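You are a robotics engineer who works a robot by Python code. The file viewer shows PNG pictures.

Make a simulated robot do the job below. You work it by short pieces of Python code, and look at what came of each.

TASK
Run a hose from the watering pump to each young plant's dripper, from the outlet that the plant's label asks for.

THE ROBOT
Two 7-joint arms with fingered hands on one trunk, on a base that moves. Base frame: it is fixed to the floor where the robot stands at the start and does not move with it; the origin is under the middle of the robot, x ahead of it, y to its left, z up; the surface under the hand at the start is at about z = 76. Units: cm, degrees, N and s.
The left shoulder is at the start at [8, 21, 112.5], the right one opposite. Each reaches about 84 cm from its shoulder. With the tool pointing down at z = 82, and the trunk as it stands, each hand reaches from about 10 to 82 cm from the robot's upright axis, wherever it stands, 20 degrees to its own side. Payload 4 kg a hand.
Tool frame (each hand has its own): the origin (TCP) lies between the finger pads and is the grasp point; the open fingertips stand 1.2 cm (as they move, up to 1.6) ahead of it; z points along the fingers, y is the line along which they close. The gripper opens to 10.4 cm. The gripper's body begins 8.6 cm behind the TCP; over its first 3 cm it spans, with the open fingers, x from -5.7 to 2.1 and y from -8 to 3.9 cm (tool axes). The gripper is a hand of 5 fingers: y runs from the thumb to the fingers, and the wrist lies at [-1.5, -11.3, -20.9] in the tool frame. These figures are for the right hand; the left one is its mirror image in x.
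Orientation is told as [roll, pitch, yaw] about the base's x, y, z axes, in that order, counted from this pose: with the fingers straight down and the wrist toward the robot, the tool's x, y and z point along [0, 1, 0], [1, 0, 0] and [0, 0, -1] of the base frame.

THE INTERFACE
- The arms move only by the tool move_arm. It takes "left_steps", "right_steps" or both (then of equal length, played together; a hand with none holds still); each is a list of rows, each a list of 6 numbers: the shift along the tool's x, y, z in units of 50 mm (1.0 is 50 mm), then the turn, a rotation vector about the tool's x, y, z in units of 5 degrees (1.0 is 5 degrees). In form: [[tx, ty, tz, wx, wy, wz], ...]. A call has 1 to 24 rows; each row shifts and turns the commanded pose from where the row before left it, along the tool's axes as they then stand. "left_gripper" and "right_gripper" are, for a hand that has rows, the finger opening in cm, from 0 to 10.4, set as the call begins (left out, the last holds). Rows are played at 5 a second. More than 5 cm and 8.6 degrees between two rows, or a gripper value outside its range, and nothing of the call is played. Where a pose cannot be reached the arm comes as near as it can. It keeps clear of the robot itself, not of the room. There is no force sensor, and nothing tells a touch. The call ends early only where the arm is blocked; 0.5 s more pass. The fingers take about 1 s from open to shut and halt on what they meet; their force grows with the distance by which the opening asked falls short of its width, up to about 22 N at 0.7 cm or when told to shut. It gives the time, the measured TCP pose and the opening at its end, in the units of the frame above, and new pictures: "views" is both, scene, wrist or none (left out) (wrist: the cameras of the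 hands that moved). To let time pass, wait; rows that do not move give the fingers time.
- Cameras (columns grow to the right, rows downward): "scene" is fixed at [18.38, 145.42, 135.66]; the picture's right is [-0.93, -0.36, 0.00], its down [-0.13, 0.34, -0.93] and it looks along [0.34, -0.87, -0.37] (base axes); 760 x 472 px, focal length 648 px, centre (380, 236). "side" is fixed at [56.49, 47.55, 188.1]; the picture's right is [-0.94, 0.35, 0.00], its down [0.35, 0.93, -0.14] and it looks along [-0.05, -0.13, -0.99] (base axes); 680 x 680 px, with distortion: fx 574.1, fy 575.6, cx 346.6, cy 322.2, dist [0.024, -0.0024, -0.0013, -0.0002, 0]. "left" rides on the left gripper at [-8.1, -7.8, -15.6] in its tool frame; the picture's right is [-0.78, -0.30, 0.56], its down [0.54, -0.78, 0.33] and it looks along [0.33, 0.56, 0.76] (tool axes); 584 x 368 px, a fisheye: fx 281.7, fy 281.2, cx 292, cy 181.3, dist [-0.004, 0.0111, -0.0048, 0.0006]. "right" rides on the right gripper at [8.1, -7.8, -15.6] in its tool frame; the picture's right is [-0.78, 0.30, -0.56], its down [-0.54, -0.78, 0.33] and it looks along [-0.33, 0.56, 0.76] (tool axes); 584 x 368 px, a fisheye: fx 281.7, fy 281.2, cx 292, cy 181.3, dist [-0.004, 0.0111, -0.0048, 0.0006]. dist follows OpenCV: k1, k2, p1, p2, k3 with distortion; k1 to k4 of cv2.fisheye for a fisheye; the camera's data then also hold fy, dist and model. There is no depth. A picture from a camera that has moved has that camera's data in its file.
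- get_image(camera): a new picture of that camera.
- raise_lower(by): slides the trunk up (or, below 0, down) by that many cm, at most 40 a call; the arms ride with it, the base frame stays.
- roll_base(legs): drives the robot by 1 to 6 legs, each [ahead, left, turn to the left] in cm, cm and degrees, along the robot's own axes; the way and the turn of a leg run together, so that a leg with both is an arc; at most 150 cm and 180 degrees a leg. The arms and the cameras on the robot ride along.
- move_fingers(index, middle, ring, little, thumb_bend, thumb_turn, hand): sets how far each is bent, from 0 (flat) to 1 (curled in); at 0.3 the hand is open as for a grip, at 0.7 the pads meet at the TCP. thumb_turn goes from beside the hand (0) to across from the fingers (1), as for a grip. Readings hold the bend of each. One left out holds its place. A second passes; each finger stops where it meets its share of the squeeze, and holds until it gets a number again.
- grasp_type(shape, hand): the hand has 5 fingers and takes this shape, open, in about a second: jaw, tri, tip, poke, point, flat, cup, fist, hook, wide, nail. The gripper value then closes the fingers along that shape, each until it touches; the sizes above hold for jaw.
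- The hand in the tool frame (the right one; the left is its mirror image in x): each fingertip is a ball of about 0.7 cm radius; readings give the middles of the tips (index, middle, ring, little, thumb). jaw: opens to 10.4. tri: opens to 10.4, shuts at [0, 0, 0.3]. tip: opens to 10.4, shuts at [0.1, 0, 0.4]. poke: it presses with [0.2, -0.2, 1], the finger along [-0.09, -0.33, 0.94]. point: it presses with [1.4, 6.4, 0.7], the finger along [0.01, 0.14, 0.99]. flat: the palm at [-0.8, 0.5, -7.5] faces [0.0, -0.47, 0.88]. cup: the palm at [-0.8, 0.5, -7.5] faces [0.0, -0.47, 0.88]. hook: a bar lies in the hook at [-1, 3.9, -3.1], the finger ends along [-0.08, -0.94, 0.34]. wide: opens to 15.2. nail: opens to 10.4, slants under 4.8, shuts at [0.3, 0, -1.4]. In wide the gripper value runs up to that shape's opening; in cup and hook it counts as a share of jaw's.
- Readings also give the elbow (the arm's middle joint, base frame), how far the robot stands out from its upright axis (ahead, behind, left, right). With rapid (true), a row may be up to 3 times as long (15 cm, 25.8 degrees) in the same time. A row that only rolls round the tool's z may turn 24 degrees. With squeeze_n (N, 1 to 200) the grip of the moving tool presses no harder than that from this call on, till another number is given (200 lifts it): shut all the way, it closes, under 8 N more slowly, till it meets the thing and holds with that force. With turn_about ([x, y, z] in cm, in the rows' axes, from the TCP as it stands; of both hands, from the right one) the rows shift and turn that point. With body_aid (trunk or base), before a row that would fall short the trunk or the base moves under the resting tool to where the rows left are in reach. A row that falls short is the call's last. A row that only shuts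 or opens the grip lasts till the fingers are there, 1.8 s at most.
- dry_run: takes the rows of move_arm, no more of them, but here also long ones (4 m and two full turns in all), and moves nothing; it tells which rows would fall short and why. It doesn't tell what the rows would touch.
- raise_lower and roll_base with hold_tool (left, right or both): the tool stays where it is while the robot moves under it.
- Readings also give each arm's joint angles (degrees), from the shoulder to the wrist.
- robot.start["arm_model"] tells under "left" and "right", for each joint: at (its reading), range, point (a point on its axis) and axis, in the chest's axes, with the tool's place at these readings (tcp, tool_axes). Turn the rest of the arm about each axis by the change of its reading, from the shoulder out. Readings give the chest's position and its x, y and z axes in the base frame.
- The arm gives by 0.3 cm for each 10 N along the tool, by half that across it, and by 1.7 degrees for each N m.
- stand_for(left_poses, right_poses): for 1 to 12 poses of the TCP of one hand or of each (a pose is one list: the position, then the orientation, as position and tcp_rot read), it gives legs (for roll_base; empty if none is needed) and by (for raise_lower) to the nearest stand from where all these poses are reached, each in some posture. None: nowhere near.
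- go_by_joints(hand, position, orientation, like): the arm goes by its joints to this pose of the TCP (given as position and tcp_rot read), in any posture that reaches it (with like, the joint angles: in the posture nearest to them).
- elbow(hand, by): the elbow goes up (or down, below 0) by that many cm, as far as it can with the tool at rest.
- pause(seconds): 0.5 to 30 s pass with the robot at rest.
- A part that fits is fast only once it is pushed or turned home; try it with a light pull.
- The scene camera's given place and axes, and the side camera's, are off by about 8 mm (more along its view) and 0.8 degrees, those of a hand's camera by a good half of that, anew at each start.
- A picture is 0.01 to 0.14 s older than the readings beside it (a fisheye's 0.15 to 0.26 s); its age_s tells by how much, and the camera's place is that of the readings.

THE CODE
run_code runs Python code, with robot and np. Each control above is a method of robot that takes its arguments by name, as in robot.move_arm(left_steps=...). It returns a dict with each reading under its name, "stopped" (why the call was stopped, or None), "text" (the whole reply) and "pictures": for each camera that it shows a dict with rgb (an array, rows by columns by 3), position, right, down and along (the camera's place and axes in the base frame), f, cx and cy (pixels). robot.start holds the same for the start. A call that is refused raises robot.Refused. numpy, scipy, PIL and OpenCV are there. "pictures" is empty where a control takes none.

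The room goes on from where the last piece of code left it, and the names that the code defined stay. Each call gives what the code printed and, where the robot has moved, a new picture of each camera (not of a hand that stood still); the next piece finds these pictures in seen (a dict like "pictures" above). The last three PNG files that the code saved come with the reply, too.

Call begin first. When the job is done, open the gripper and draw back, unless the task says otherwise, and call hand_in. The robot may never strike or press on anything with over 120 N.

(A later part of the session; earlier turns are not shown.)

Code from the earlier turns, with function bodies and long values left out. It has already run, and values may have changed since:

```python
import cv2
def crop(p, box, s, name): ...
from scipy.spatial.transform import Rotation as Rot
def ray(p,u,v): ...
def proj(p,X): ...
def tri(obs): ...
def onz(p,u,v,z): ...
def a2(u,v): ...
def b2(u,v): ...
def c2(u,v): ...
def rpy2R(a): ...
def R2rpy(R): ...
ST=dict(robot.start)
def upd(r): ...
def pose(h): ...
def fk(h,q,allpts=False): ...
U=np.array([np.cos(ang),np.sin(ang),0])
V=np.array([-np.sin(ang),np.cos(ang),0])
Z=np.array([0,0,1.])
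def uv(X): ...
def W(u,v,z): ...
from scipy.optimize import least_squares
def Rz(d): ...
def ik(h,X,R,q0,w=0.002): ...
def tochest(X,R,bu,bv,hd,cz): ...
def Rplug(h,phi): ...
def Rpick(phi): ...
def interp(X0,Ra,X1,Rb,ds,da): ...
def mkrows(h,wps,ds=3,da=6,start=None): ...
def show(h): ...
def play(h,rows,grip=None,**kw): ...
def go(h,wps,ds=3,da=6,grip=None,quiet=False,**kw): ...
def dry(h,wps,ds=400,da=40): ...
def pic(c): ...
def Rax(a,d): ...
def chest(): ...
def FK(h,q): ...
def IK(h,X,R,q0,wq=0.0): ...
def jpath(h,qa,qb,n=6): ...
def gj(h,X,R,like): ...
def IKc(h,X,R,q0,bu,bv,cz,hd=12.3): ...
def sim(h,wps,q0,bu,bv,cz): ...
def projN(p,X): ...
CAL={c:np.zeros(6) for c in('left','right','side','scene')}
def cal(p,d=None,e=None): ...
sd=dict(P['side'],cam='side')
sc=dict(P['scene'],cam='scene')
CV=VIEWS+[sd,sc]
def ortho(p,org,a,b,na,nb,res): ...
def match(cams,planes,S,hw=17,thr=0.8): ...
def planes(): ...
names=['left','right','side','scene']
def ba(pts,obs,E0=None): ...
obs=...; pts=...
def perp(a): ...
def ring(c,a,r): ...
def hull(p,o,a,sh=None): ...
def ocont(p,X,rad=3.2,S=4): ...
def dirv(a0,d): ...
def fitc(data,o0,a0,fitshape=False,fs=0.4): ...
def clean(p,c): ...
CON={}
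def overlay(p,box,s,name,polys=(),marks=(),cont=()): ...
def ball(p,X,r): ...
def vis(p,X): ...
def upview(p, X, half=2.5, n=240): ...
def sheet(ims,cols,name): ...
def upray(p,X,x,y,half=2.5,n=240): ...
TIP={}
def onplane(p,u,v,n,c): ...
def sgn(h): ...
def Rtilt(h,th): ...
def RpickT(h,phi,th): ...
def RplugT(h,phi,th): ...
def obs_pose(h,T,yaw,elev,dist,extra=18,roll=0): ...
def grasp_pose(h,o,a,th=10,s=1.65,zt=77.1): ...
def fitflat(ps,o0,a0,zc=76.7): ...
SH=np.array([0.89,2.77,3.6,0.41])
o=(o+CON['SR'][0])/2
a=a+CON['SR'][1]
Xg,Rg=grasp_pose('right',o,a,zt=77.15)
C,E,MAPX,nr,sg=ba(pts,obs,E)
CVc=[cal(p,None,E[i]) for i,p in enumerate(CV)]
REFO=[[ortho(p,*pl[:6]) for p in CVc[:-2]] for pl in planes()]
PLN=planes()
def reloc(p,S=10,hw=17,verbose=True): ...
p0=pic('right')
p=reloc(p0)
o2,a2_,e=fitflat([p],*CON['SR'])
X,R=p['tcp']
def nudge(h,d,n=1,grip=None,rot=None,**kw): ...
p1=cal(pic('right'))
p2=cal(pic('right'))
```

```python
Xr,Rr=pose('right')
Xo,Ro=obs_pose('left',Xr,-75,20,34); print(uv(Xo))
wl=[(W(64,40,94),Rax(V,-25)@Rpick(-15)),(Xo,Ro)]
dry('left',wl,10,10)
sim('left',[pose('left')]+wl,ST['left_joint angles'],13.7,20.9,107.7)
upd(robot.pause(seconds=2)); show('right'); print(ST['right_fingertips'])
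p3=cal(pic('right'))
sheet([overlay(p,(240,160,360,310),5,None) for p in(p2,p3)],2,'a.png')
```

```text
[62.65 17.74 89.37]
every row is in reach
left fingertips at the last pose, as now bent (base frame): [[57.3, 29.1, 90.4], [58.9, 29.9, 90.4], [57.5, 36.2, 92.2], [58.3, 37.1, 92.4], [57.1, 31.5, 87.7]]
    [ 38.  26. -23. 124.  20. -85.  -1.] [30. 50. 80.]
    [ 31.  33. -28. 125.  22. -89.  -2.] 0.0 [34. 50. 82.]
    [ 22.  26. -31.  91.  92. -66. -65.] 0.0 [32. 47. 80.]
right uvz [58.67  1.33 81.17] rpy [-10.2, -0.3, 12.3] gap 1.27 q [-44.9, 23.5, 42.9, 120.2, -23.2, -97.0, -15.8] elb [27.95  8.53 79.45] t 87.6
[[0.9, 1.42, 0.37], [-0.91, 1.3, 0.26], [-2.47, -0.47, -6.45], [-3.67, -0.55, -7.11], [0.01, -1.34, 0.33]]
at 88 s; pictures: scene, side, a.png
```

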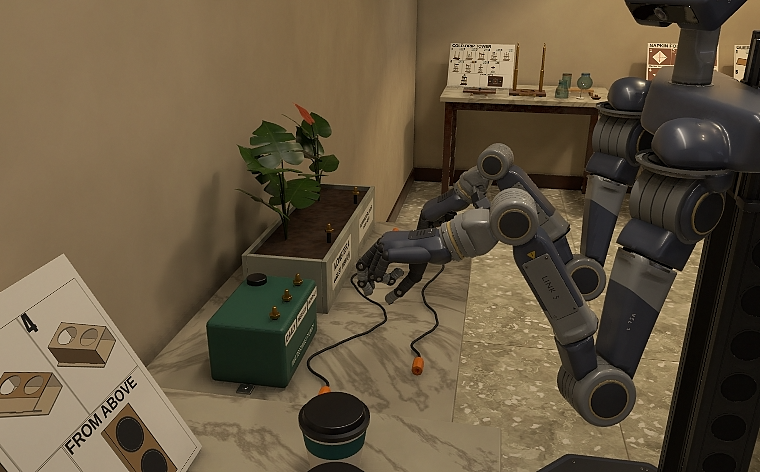

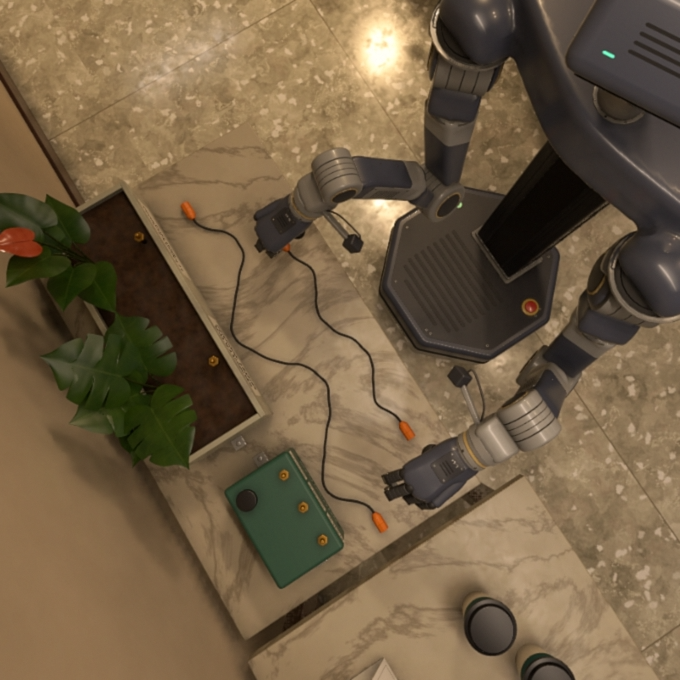

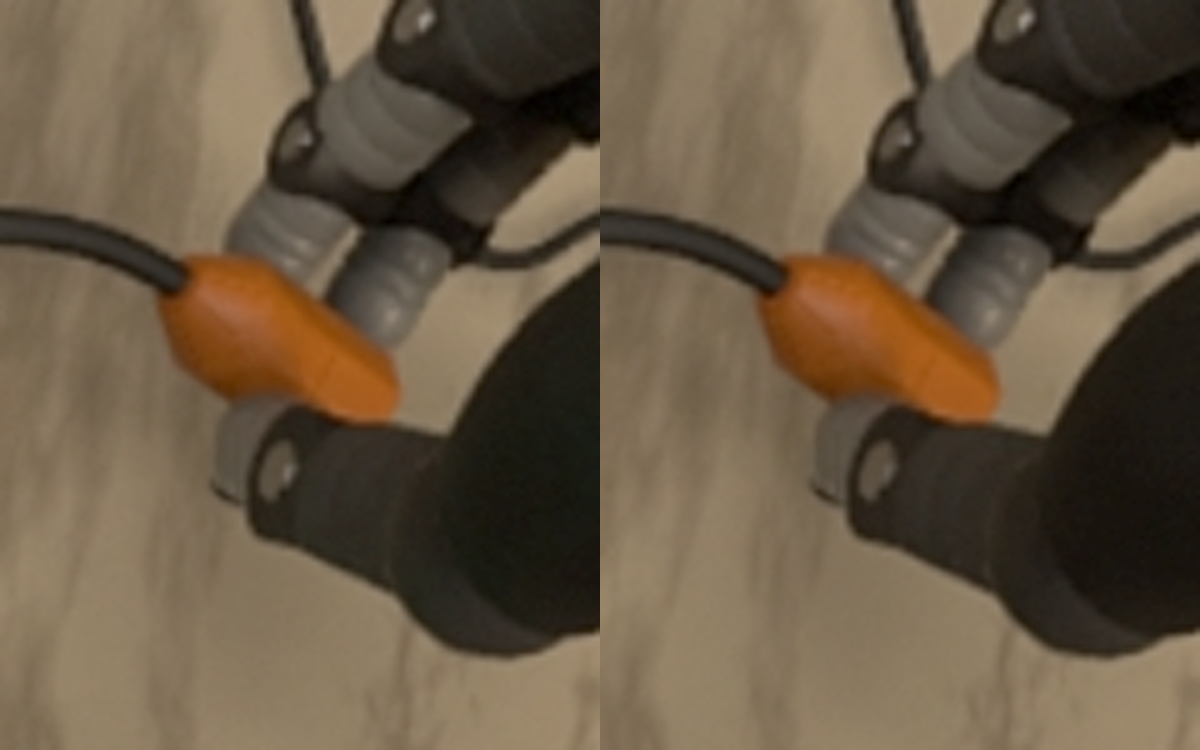

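```python
Rp=RplugT('right',15,10)
wr=[(W(62,3,86),Rr),(W(73,13,94),Rp)]
r=dry('right',wr+[(W(80.3,15,93),Rp),(W(80.3,15,90),Rp)],10,10)
sim('right',[pose('right')]+wr+[(W(80.3,15,90),Rp)],ST['right_joint angles'],13.7,20.9,107.7)
if 'every row is in reach' in r['text']:
    go('right',wr,ds=1.5,da=4)
    p4=cal(pic('right')); print(ST['right_fingertips'])
    sheet([overlay(p,(240,160,360,310),5,None) for p in(p3,p4)],2,'a.png')
```

```text
every row is in reach
right fingertips at the last pose, as now bent (base frame): [[76.4, 30.9, 90.9], [76.0, 30.8, 89.2], [69.0, 29.1, 88.8], [68.2, 28.8, 87.7], [74.9, 33.2, 90.1]]
    [-46.  23.  43. 120. -23. -96. -15.] [28.  8. 79.]
    [ -41.   37.   37.  113.  -32. -101.  -19.] 0.0 [33. 12. 83.]
    [-78.  35.  61.  99. -79. -43. 126.] 0.0 [23. 16. 83.]
    [-64.  41.  55.  78. -92. -37. 142.] 0.0 [28. 17. 84.]
right uvz [72.94 13.09 94.1 ] rpy [79.9, -0.2, -62.8] gap 1.22 q [-78.8, 36.0, 62.4, 99.8, -79.3, -42.2, 124.3] elb [23.11 16.95 82.65] t 95.9
   err [-0.06  0.09  0.1 ] [-0.22 -0.   -0.1 ]
[[0.88, 1.23, 0.36], [-0.72, 1.22, 0.32], [-2.47, -0.43, -6.49], [-3.67, -0.55, -7.11], [0.03, -1.47, 0.28]]
at 96 s; pictures: scene, right, side, a.png
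```

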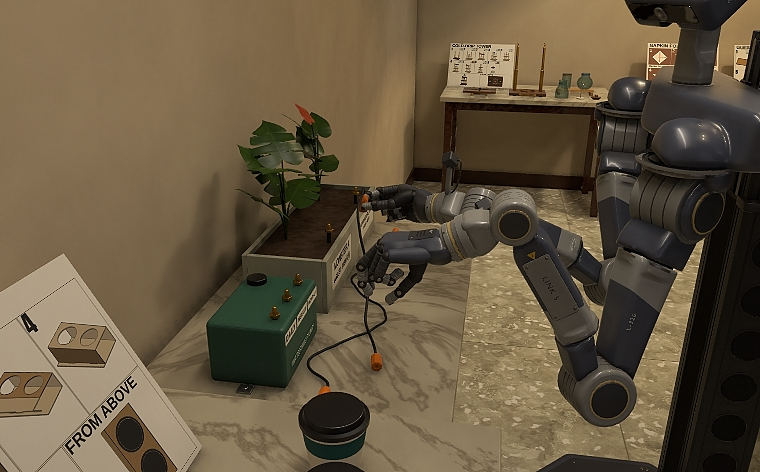

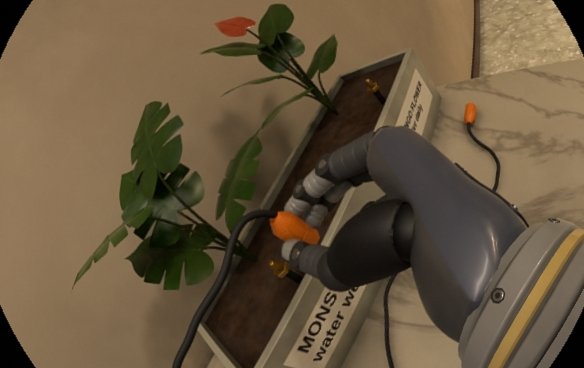

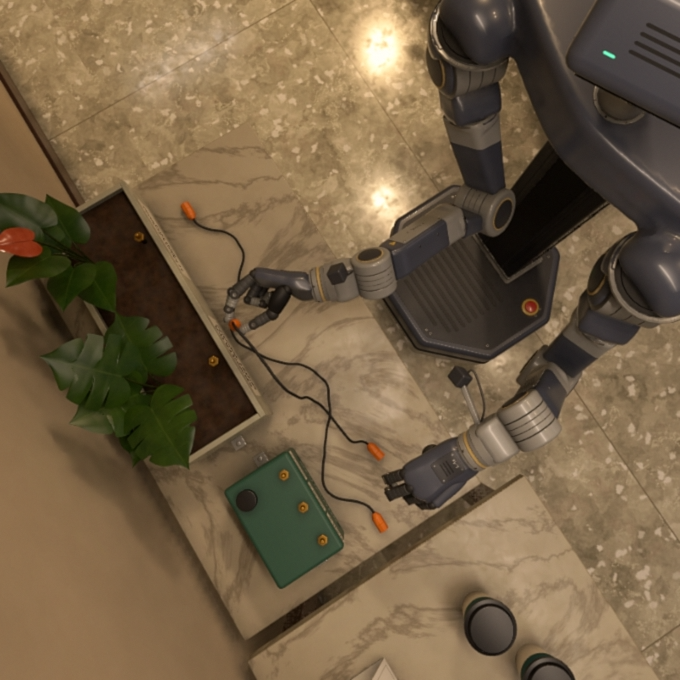

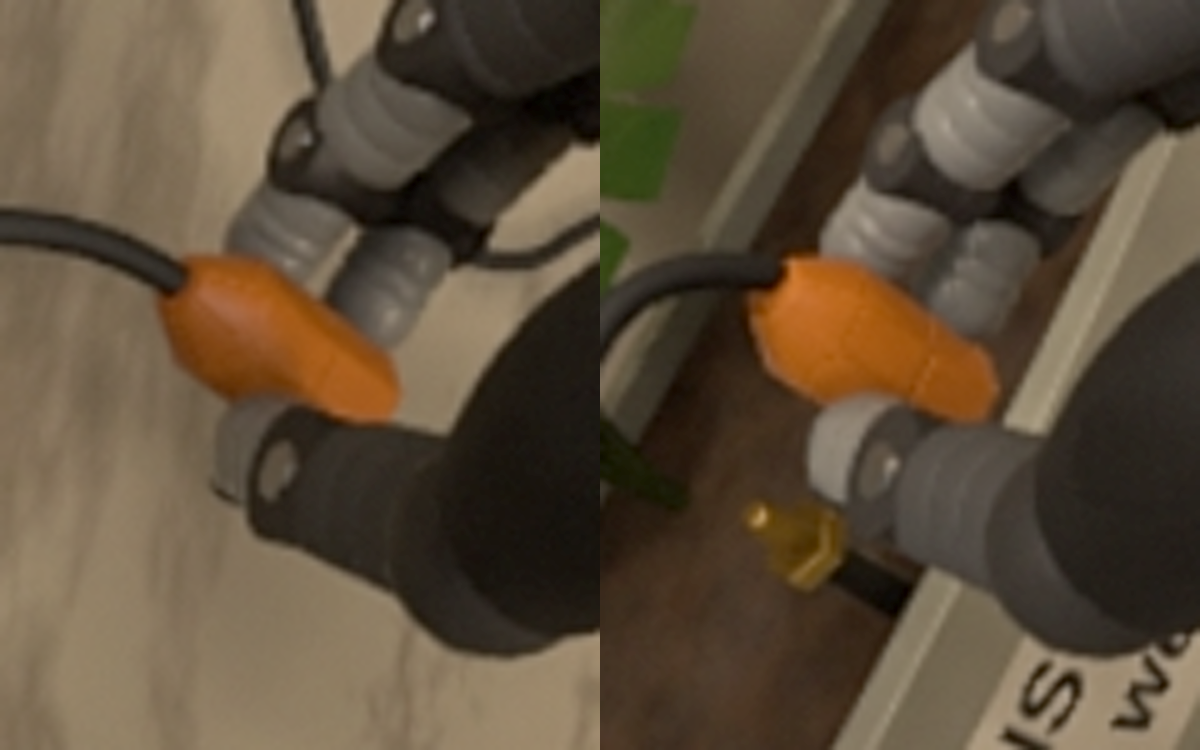

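```python
Xo,Ro=obs_pose('left',TIP['monst']+0.5*Z,-55,8,31); print(uv(Xo))
wl=[(Xo,Ro)]
r=dry('left',wl,10,10)
sim('left',[pose('left')]+wl,ST['left_joint angles'],13.7,20.9,107.7)
# monstera leaf edge nearest the dripper
sdc=cal(sd); scc=cal(sc)
for z in(95,100,105): print(z,uv(onz(sdc,176,360,z)),uv(onz(sdc,195,412,z)),uv(onz(sdc,189,467,z)))
print(tri([(sdc,189,467),(scc,236,189)]))
```

```text
[79.39 30.6  95.14]
every row is in reach
left fingertips at the last pose, as now bent (base frame): [[71.3, 45.3, 96.5], [72.5, 46.6, 96.6], [68.8, 52.1, 97.0], [69.3, 53.4, 97.2], [70.7, 47.0, 93.4]]
    [ 39.  26. -23. 124.  20. -85.  -1.] [30. 50. 80.]
    [ 21.  42. -18.  65. 106. -58. -79.] 0.0 [39. 49. 84.]
95 [84.39 13.   95.  ] [86.05 21.8  95.  ] [91.19 28.62 95.  ]
100 [ 83.37  14.15 100.  ] [ 84.94  22.48 100.  ] [ 89.8   28.94 100.  ]
105 [ 82.35  15.3  105.  ] [ 83.83  23.16 105.  ] [ 88.41  29.25 105.  ]
(array([ 83.39,  48.48, 100.63]), [2.2, 2.2])
at 98 s; pictures: scene, side
```

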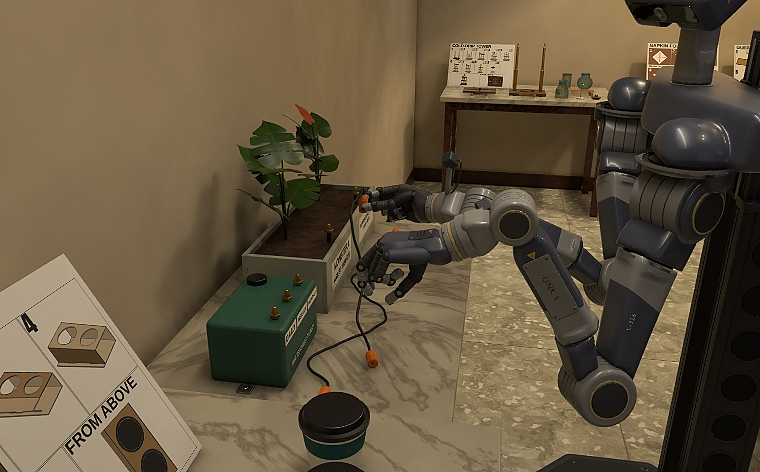

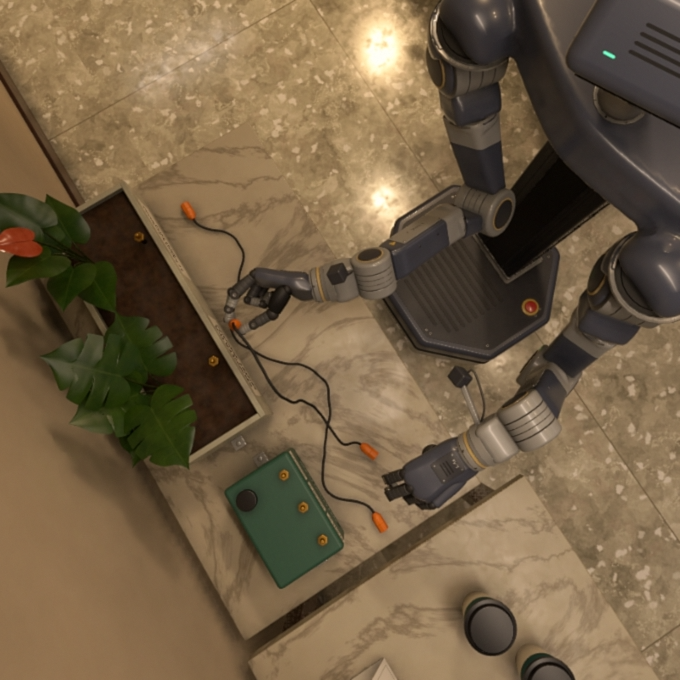

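```python
def blobs(p,zc=76.7):
    im=p['rgb'].astype(np.float32); k=(im[...,0]-im[...,1])/(im[...,0]+im[...,1]+20)
    m=((k>0.25)&(im[...,0]>110)).astype(np.uint8); n,l,st,ce=cv2.connectedComponentsWithStats(m)
    out=[]
    for i in range(1,n):
        if 60<st[i,4]:
            yy,xx=np.where(l==i); Q=np.array([onz(p,x,y,zc) for x,y in zip(xx,yy)]); c=Q.mean(0); a=np.linalg.svd(Q-c)[2][0]
            out.append((c,a,st[i,4]))
    return out
for k in range(3):
    print([(uv(c)[:2],uv(a)[:2]) for c,a,n in blobs(cal(pic('side'))) if 50<c@U<78 and c@V>30]); upd(robot.pause(seconds=2))
```

```text
[(array([66.24, 43.35]), array([ 0.31, -0.95])), (array([71.7, 55.2]), array([-0.03, -1.  ]))]
[(array([66.24, 43.37]), array([ 0.3 , -0.95])), (array([71.7 , 55.22]), array([-0.02, -1.  ]))]
[(array([66.22, 43.38]), array([ 0.31, -0.95])), (array([71.68, 55.22]), array([-0.02, -1.  ]))]
at 104 s; pictures: scene, side
```

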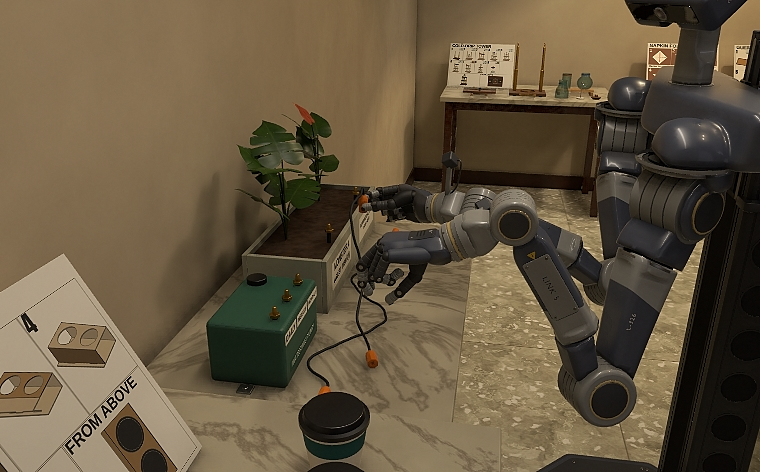

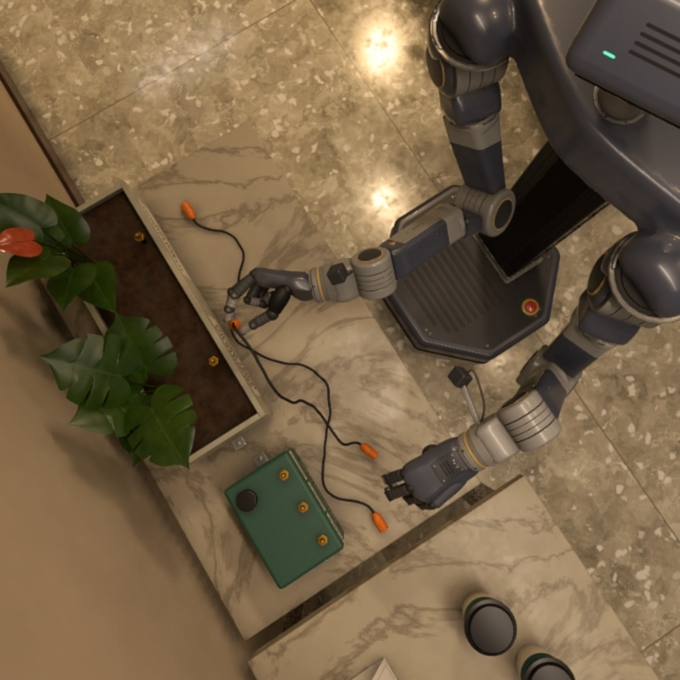

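```python
go('right',[(W(77,14.5,94),Rp)],ds=0.7)
print([(uv(c)[:2],uv(a)[:2]) for c,a,n in blobs(cal(pic('side'))) if 50<c@U<78 and c@V>30])
go('right',[(W(80.0,15.0,93.8),Rp)],ds=0.7); upd(robot.pause(seconds=2))
print([(uv(c)[:2],uv(a)[:2]) for c,a,n in blobs(cal(pic('side'))) if 50<c@U<78 and c@V>30])
```

```text
right uvz [77.06 14.48 93.89] rpy [79.9, 0.3, -62.7] gap 1.18 q [-70.7, 41.6, 58.5, 90.0, -83.6, -39.4, 127.6] elb [26.34 18.87 84.27] t 105.9
   err [ 0.06 -0.02 -0.11] [0.22 0.23 0.  ]
[(array([66.29, 43.37]), array([ 0.3 , -0.95])), (array([71.69, 55.22]), array([-0.02, -1.  ]))]
right uvz [80.04 15.15 93.91] rpy [79.9, 0.3, -62.7] gap 1.18 q [-65.3, 45.6, 56.6, 83.0, -87.1, -37.2, 130.1] elb [28.5  19.45 85.72] t 107.4
   err [0.04 0.15 0.11] [0.22 0.23 0.  ]
[(array([68.87, 44.25]), array([ 0.31, -0.95])), (array([71.69, 55.21]), array([-0.01, -1.  ]))]
at 109 s; pictures: scene, right, side
```

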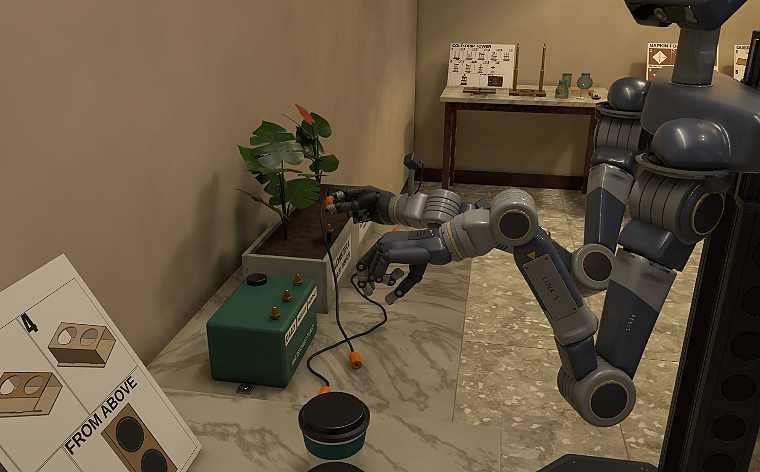

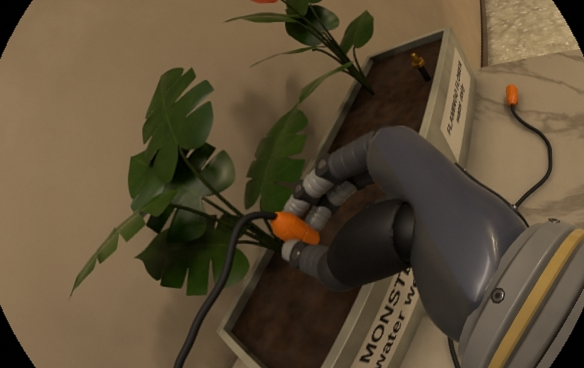

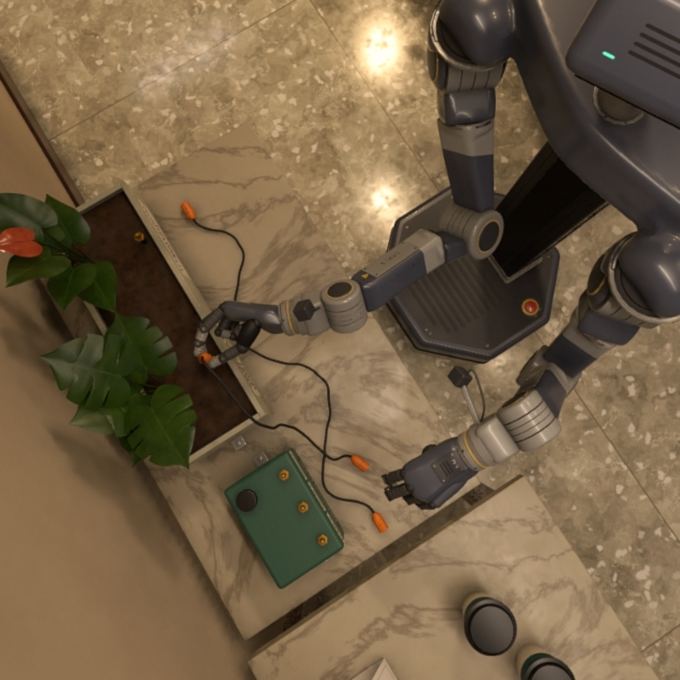

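```python
ps=cal(pic('scene'))
Xo,Ro=obs_pose('left',TIP['monst']+0.5*Z,-55,8,33); print(uv(Xo))
go('left',[(Xo,Ro)])
pl=reloc(pic('left')); pr=cal(pic('right')); pt=cal(pic('side'))
def look(ps,T0,name='a.png',half=4,n=480,con=None):
    ims=[]
    for p in ps:
        im,T,_=upview(p,T0+1.3*Z,half,n)
        for dz,r in((0.35,.35),(1.3,.85)):
            cv2.polylines(im,[(T(ring(T0-dz*Z,Z,r))*16).astype(np.int32)],True,(0,255,255),1,cv2.LINE_AA,4)
        if con is not None:
            o,a=con; q=T(np.r_[ring(o,a,SH[0]),ring(o+a*SH[1],a,SH[0]),ring(o+a*SH[2],a,SH[3])])
            cv2.polylines(im,[cv2.convexHull((q*16).astype(np.int32))],True,(0,255,0),1,cv2.LINE_AA,4)
        ims.append(im)
    sheet(ims,2 if len(ims)!=3 else 3,name)
look([pl,ps,pr,pt],TIP['monst'])
```

```text
[78.25 32.23 95.42]
left uvz [78.5  32.23 95.36] rpy [0.2, -63.9, -43.1] gap 1.92 q [22.7, 40.8, -16.1, 68.8, 103.5, -60.3, -75.5] elb [38.26 49.52 83.53] t 113.7
   err [ 0.25  0.   -0.06] [ 0.13  0.01 -0.22]
reloc n 150 res 0.04 tcp true-read [-0.06 -0.04 -0.  ] rot [-0.06  0.13  0.34]
at 114 s; pictures: scene, left, side, a.png
```

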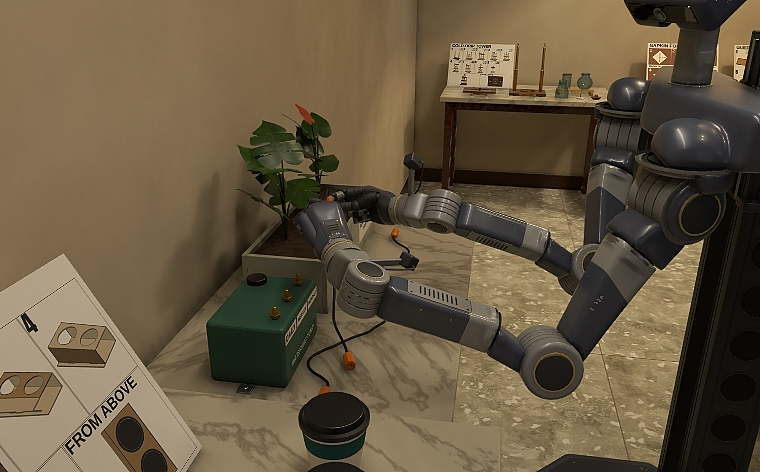

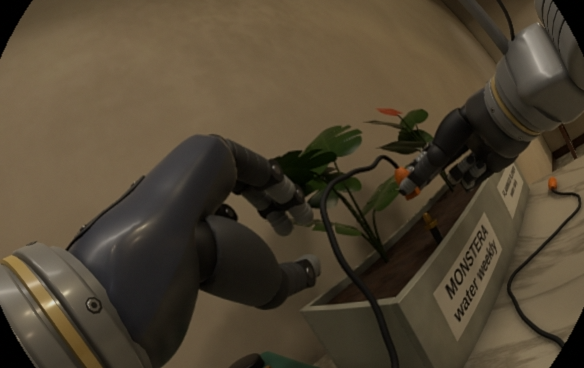

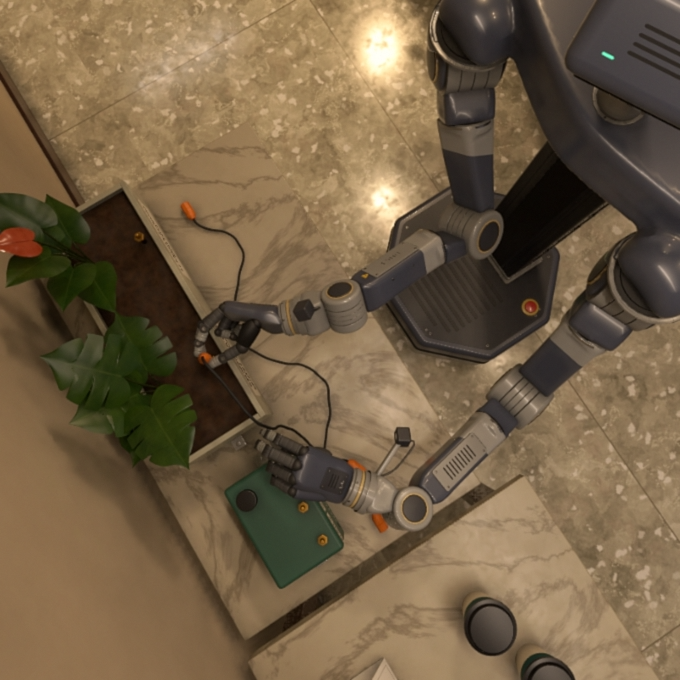

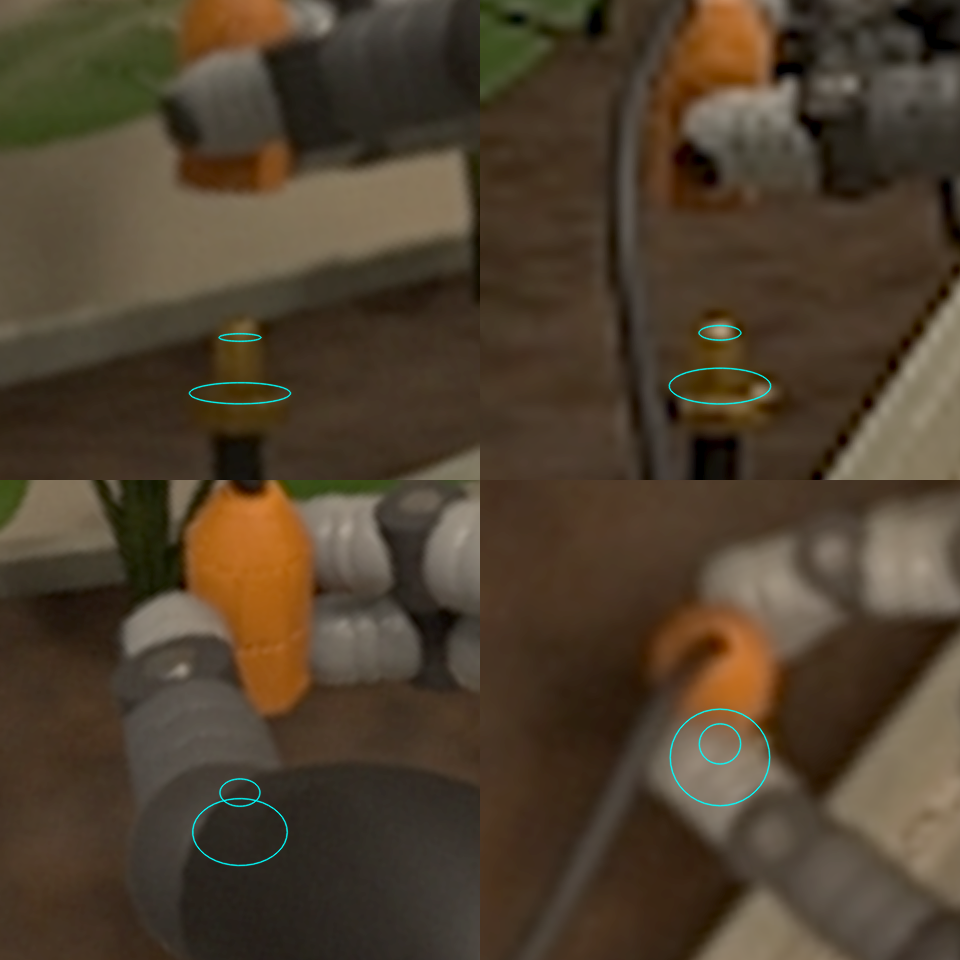

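```python
def ocont2(p,X,S=4):
    c=projN(p,X)[0]; w=int(2.8*p['f']/np.linalg.norm(X-p['position'])*1.15)+3
    x0,y0=int(c[0])-w,int(c[1])-w
    im=cv2.resize(p['rgb'][y0:y0+2*w,x0:x0+2*w].astype(np.float32),None,fx=S,fy=S,interpolation=cv2.INTER_CUBIC)
    k=(im[...,0]-im[...,1])
    kk=k/(im[...,0]+im[...,1]+20)
    m=((kk>0.22)&(k>28)).astype(np.uint8)
    cs,_=cv2.findContours(m,cv2.RETR_EXTERNAL,cv2.CHAIN_APPROX_NONE)
    cs=[c for c in cs if cv2.contourArea(c)>S*S*6]
    if not cs: return None
    c=np.concatenate(cs)[:,0,:]
    # keep only points on the convex outline
    hl=cv2.convexHull(c.astype(np.float32)); d=np.array([cv2.pointPolygonTest(hl,(float(a),float(b)),True) for a,b in c])
    c=c[d<S*0.8].astype(float)[::2]
    return (c+0.5)/S-0.5+[x0,y0]
def fith(ps,o0,a0,prior=0.0):
    data=[(p,c) for p in ps for c in[ocont2(p,o0+1.8*a0)] if c is not None]
    def res(x):
        o=x[:3]; a=dirv(a0,x[3:5])
        return np.concatenate([(c@eq[:,:2].T+eq[:,2]).max(1) for p,c in data for eq in[hull(p,o,a)[0]]])
    def f(x,s):
        r=res(x); sc_=np.where(r<0,s,2*s)
        return np.r_[np.sign(r)*sc_*np.sqrt(np.log1p((r/sc_)**2)),prior*x[3:5]]
    x=np.r_[o0,0,0]
    for s in(3,1,.4): x=least_squares(f,x,args=(s,)).x
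    return x[:3],dirv(a0,x[3:5]),np.median(abs(res(x)))
pr=reloc(pic('right'))
X,R=pose('right')
for ps_ in([pl,pr],[pl,pr,ps,pt],[pl,ps,pt]):
    o,a,e=fith(ps_,X-1.65*Z,Z); print(uv(o-TIP['monst']),uv(a),round(e,2))
o,a,e=fith([pl,pr,ps,pt],X-1.65*Z,Z)
look([pl,ps,pr,pt],TIP['monst']+0*Z,con=(o,a),half=5,n=560)
```

```text
reloc n 33 res 0.06 tcp true-read [0.21 0.04 0.17] rot [ 0.1  -0.05 -0.07]
[ 0.14 -0.21  2.28] [0.01 0.05 1.  ] 0.6
[ 0.12 -0.21  2.29] [0.01 0.05 1.  ] 0.61
[ 0.54 -0.58  2.41] [-0.26  0.32  0.91] 0.45
at 114 s; pictures: a.png
```

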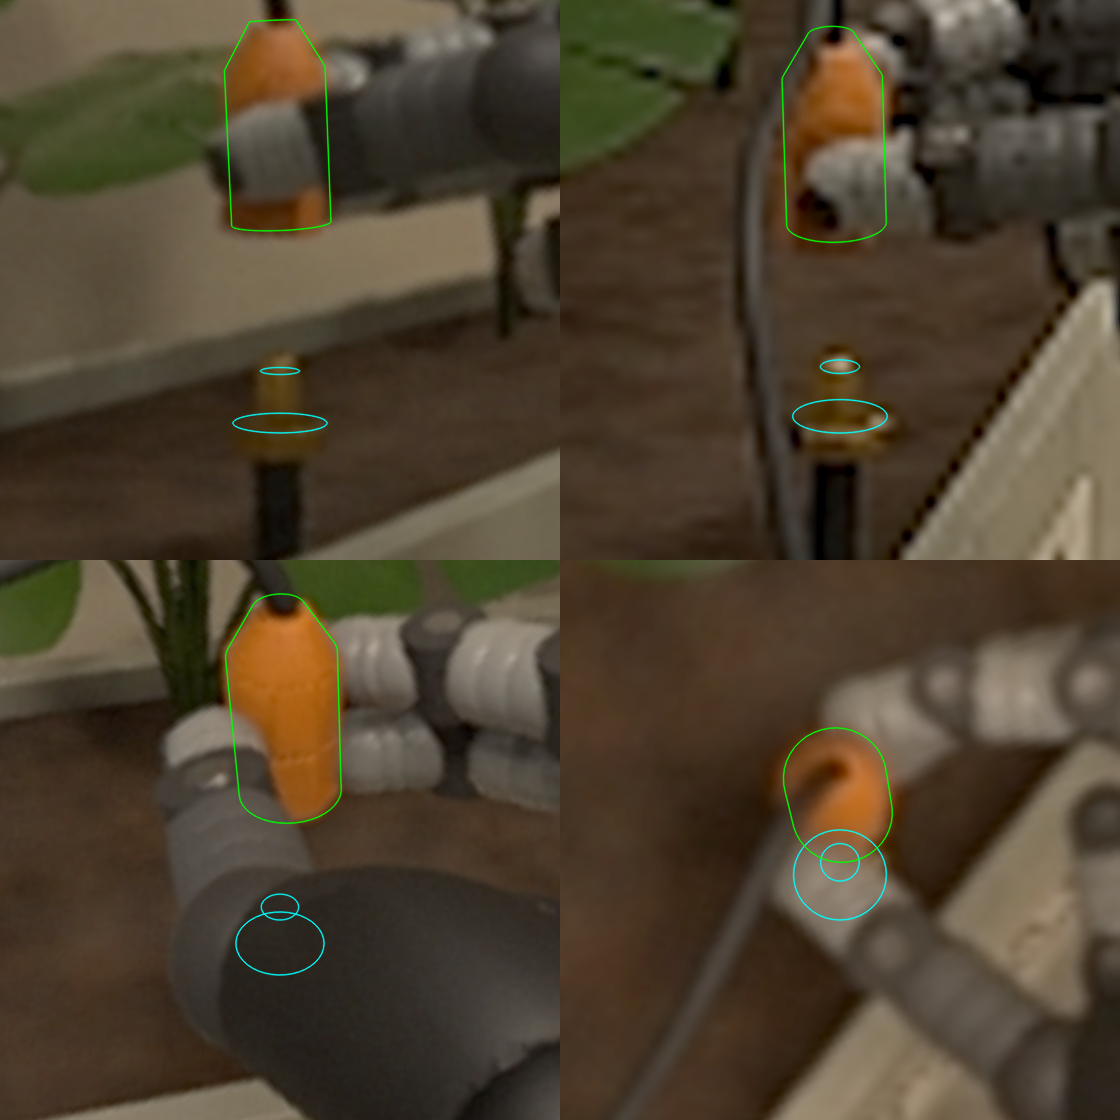

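```python
nudge('right',W(-0.23,0.145,-1.8),4,rot=W(2.6,1.4,0))
pl=reloc(pic('left')); pr=reloc(pic('right')); pt=cal(pic('side'))
X,R=pose('right')
def look2(ps,T0,name='a.png',half=3,n=600,up=1.2):
    ims=[]
    for p in ps:
        im,T,(d,r,_)=upview(p,T0+up*Z,half,n); print('view dir',uv(d),'right',uv(r),'px/cm',n/2/half)
        for s in(-0.89,0,0.89):
            q=T(np.array([T0-1.8*Z+s*r,T0+4.5*Z+s*r])); cv2.polylines(im,[(q*16).astype(np.int32)],False,(0,255,255),1,cv2.LINE_AA,4)
        for dz in(0,-1.3):
            q=T(np.array([T0+dz*Z-1.4*r,T0+dz*Z-1.0*r])); cv2.polylines(im,[(q*16).astype(np.int32)],False,(255,0,255),1,cv2.LINE_AA,4)
        ims.append(im)
    sheet(ims,min(len(ims),2),name)
look2([pl,pr],TIP['monst'])
```

```text
right uvz [79.81 15.22 92.16] rpy [79.5, 2.9, -62.8] gap 1.11 q [-66.2, 44.2, 57.5, 82.7, -85.9, -37.9, 132.7] elb [28.1  19.15 85.15] t 115.5
reloc n 143 res 0.03 tcp true-read [-0.09 -0.13 -0.07] rot [-0.05  0.04 -0.02]
reloc n 23 res 0.06 tcp true-read [ 0.11 -0.18  0.41] rot [-0.43 -0.04 -0.03]
view dir [ 0.56 -0.82 -0.13] right [-0.83 -0.56  0.  ] px/cm 100.0
view dir [ 0.77 -0.18 -0.61] right [-0.23 -0.97  0.  ] px/cm 100.0
at 116 s; pictures: scene, right, side, a.png
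```

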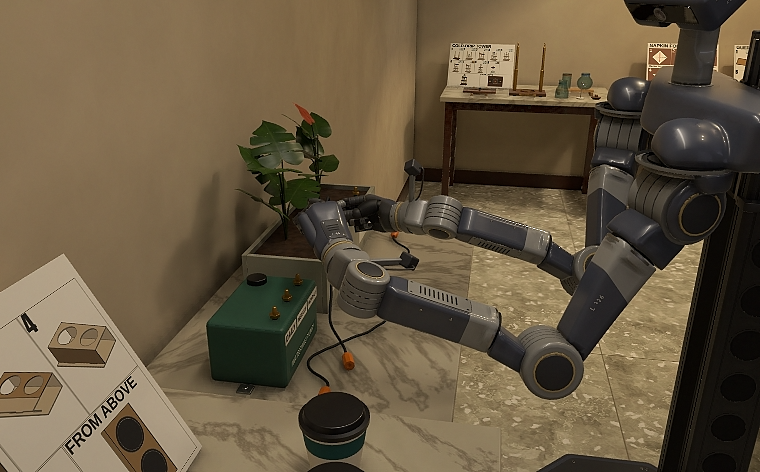

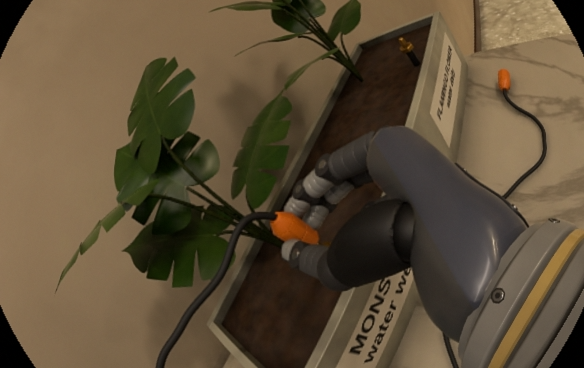

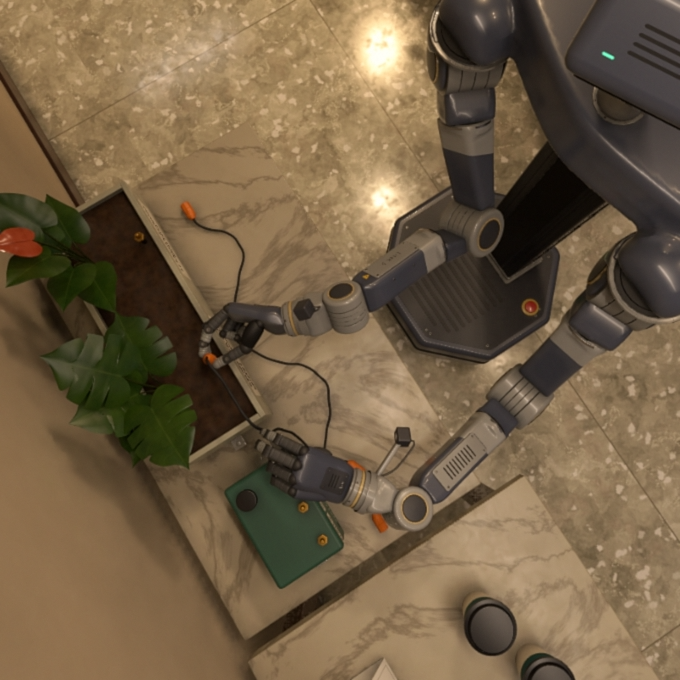

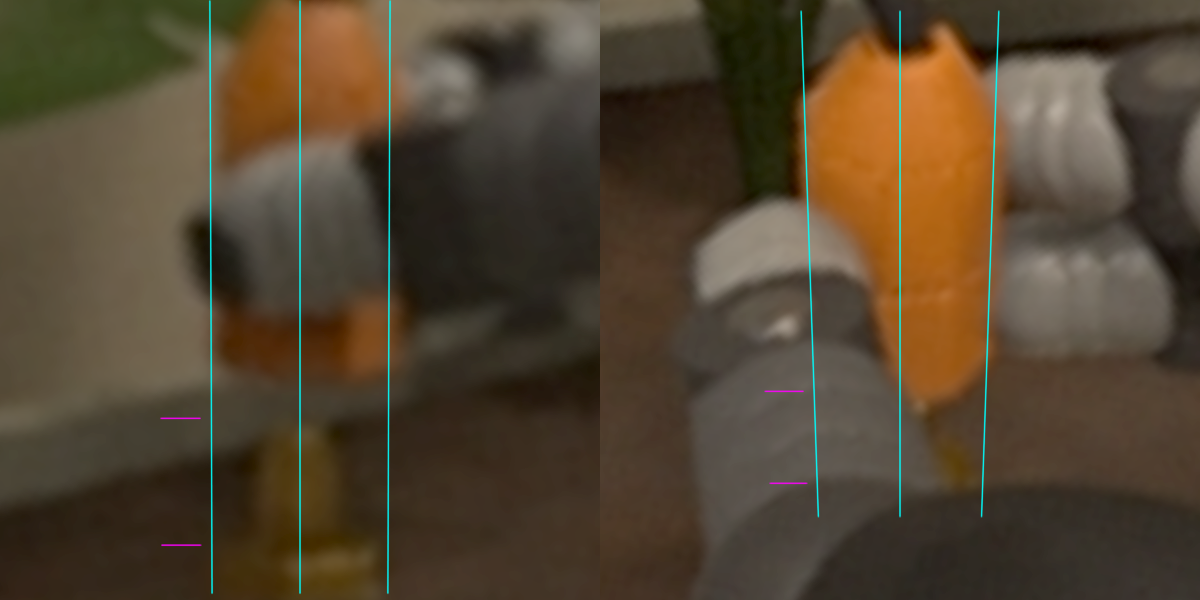

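```python
nudge('right',W(0.15,-0.04,-0.2),1)
nudge('right',W(0,0,-1.0),5)
print(ST['right_fingertips'])
pl=reloc(pic('left')); pr=reloc(pic('right'))
look2([pl,pr],TIP['monst'],up=0.6)
```

```text
right uvz [79.84 15.26 91.92] rpy [79.7, 2.9, -62.8] gap 1.17 q [-65.8, 44.1, 57.4, 82.1, -86.2, -37.7, 133.4] elb [28.19 19.13 85.16] t 116.1
right uvz [79.76 15.01 91.68] rpy [80.0, 2.8, -62.7] gap 1.15 q [-65.6, 43.3, 57.1, 81.7, -86.8, -37.3, 134.9] elb [28.25 18.48 84.79] t 117.2
[[0.86, 1.31, 0.43], [-0.97, 1.19, 0.37], [-2.47, -0.43, -6.49], [-3.67, -0.55, -7.11], [0.16, -1.37, 0.33]]
reloc n 141 res 0.03 tcp true-read [-0.1  -0.12 -0.05] rot [-0.01  0.09  0.01]
reloc n 55 res 0.09 tcp true-read [ 0.31 -0.13  0.09] rot [ 0.05  0.2  -0.22]
view dir [ 0.56 -0.81 -0.15] right [-0.82 -0.57  0.  ] px/cm 100.0
view dir [ 0.77 -0.18 -0.61] right [-0.23 -0.97  0.  ] px/cm 100.0
at 117 s; pictures: scene, right, side, a.png
```

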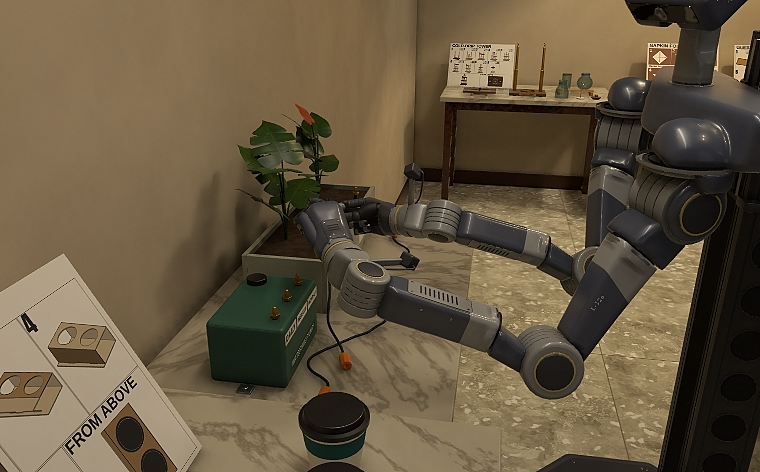

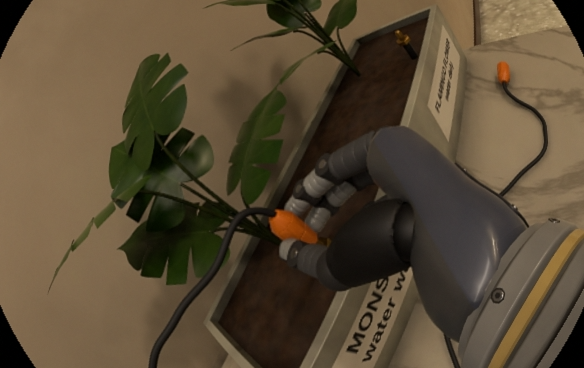

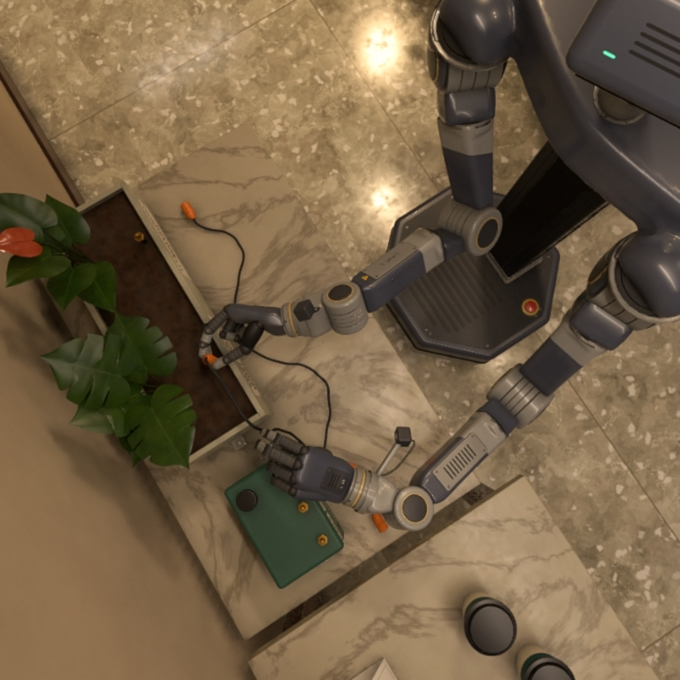

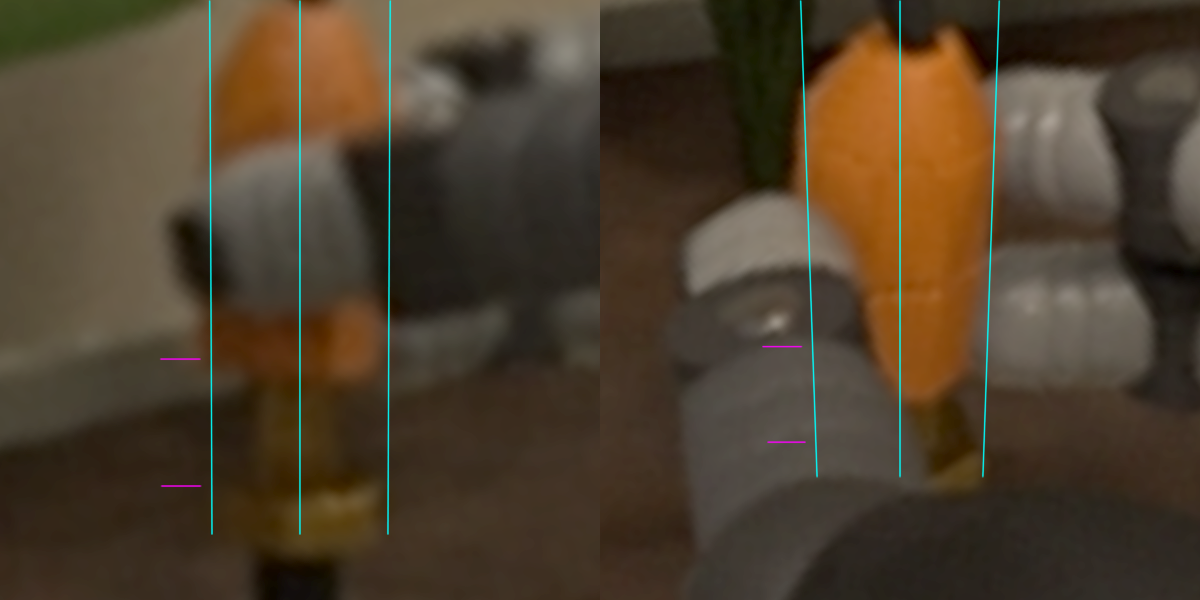

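```python
im1=upview(pl,TIP['monst']-3*U,8,700)[0]
nudge('right',W(0,0,0.6),3)
print(ST['right_fingertips'])
pl=reloc(pic('left')); pr=reloc(pic('right'))
look2([pl,pr],TIP['monst'],up=0.6)
sheet([im1,upview(pl,TIP['monst']-3*U,8,700)[0]],2,'b.png')
```

```text
right uvz [79.78 15.17 91.66] rpy [79.6, 2.8, -62.7] gap 1.15 q [-65.6, 43.6, 57.1, 81.9, -86.3, -37.7, 133.8] elb [28.01 18.55 85.19] t 118.0
[[0.86, 1.31, 0.43], [-0.84, 1.21, 0.42], [-2.47, -0.43, -6.49], [-3.67, -0.55, -7.11], [0.14, -1.37, 0.37]]
reloc n 142 res 0.03 tcp true-read [-0.11 -0.12 -0.07] rot [-0.04  0.05 -0.  ]
reloc n 53 res 0.09 tcp true-read [ 0.24 -0.13  0.12] rot [-0.03 -0.04 -0.12]
view dir [ 0.56 -0.81 -0.15] right [-0.82 -0.57  0.  ] px/cm 100.0
view dir [ 0.77 -0.18 -0.61] right [-0.23 -0.97  0.  ] px/cm 100.0
at 118 s; pictures: scene, side, a.png, b.png
```

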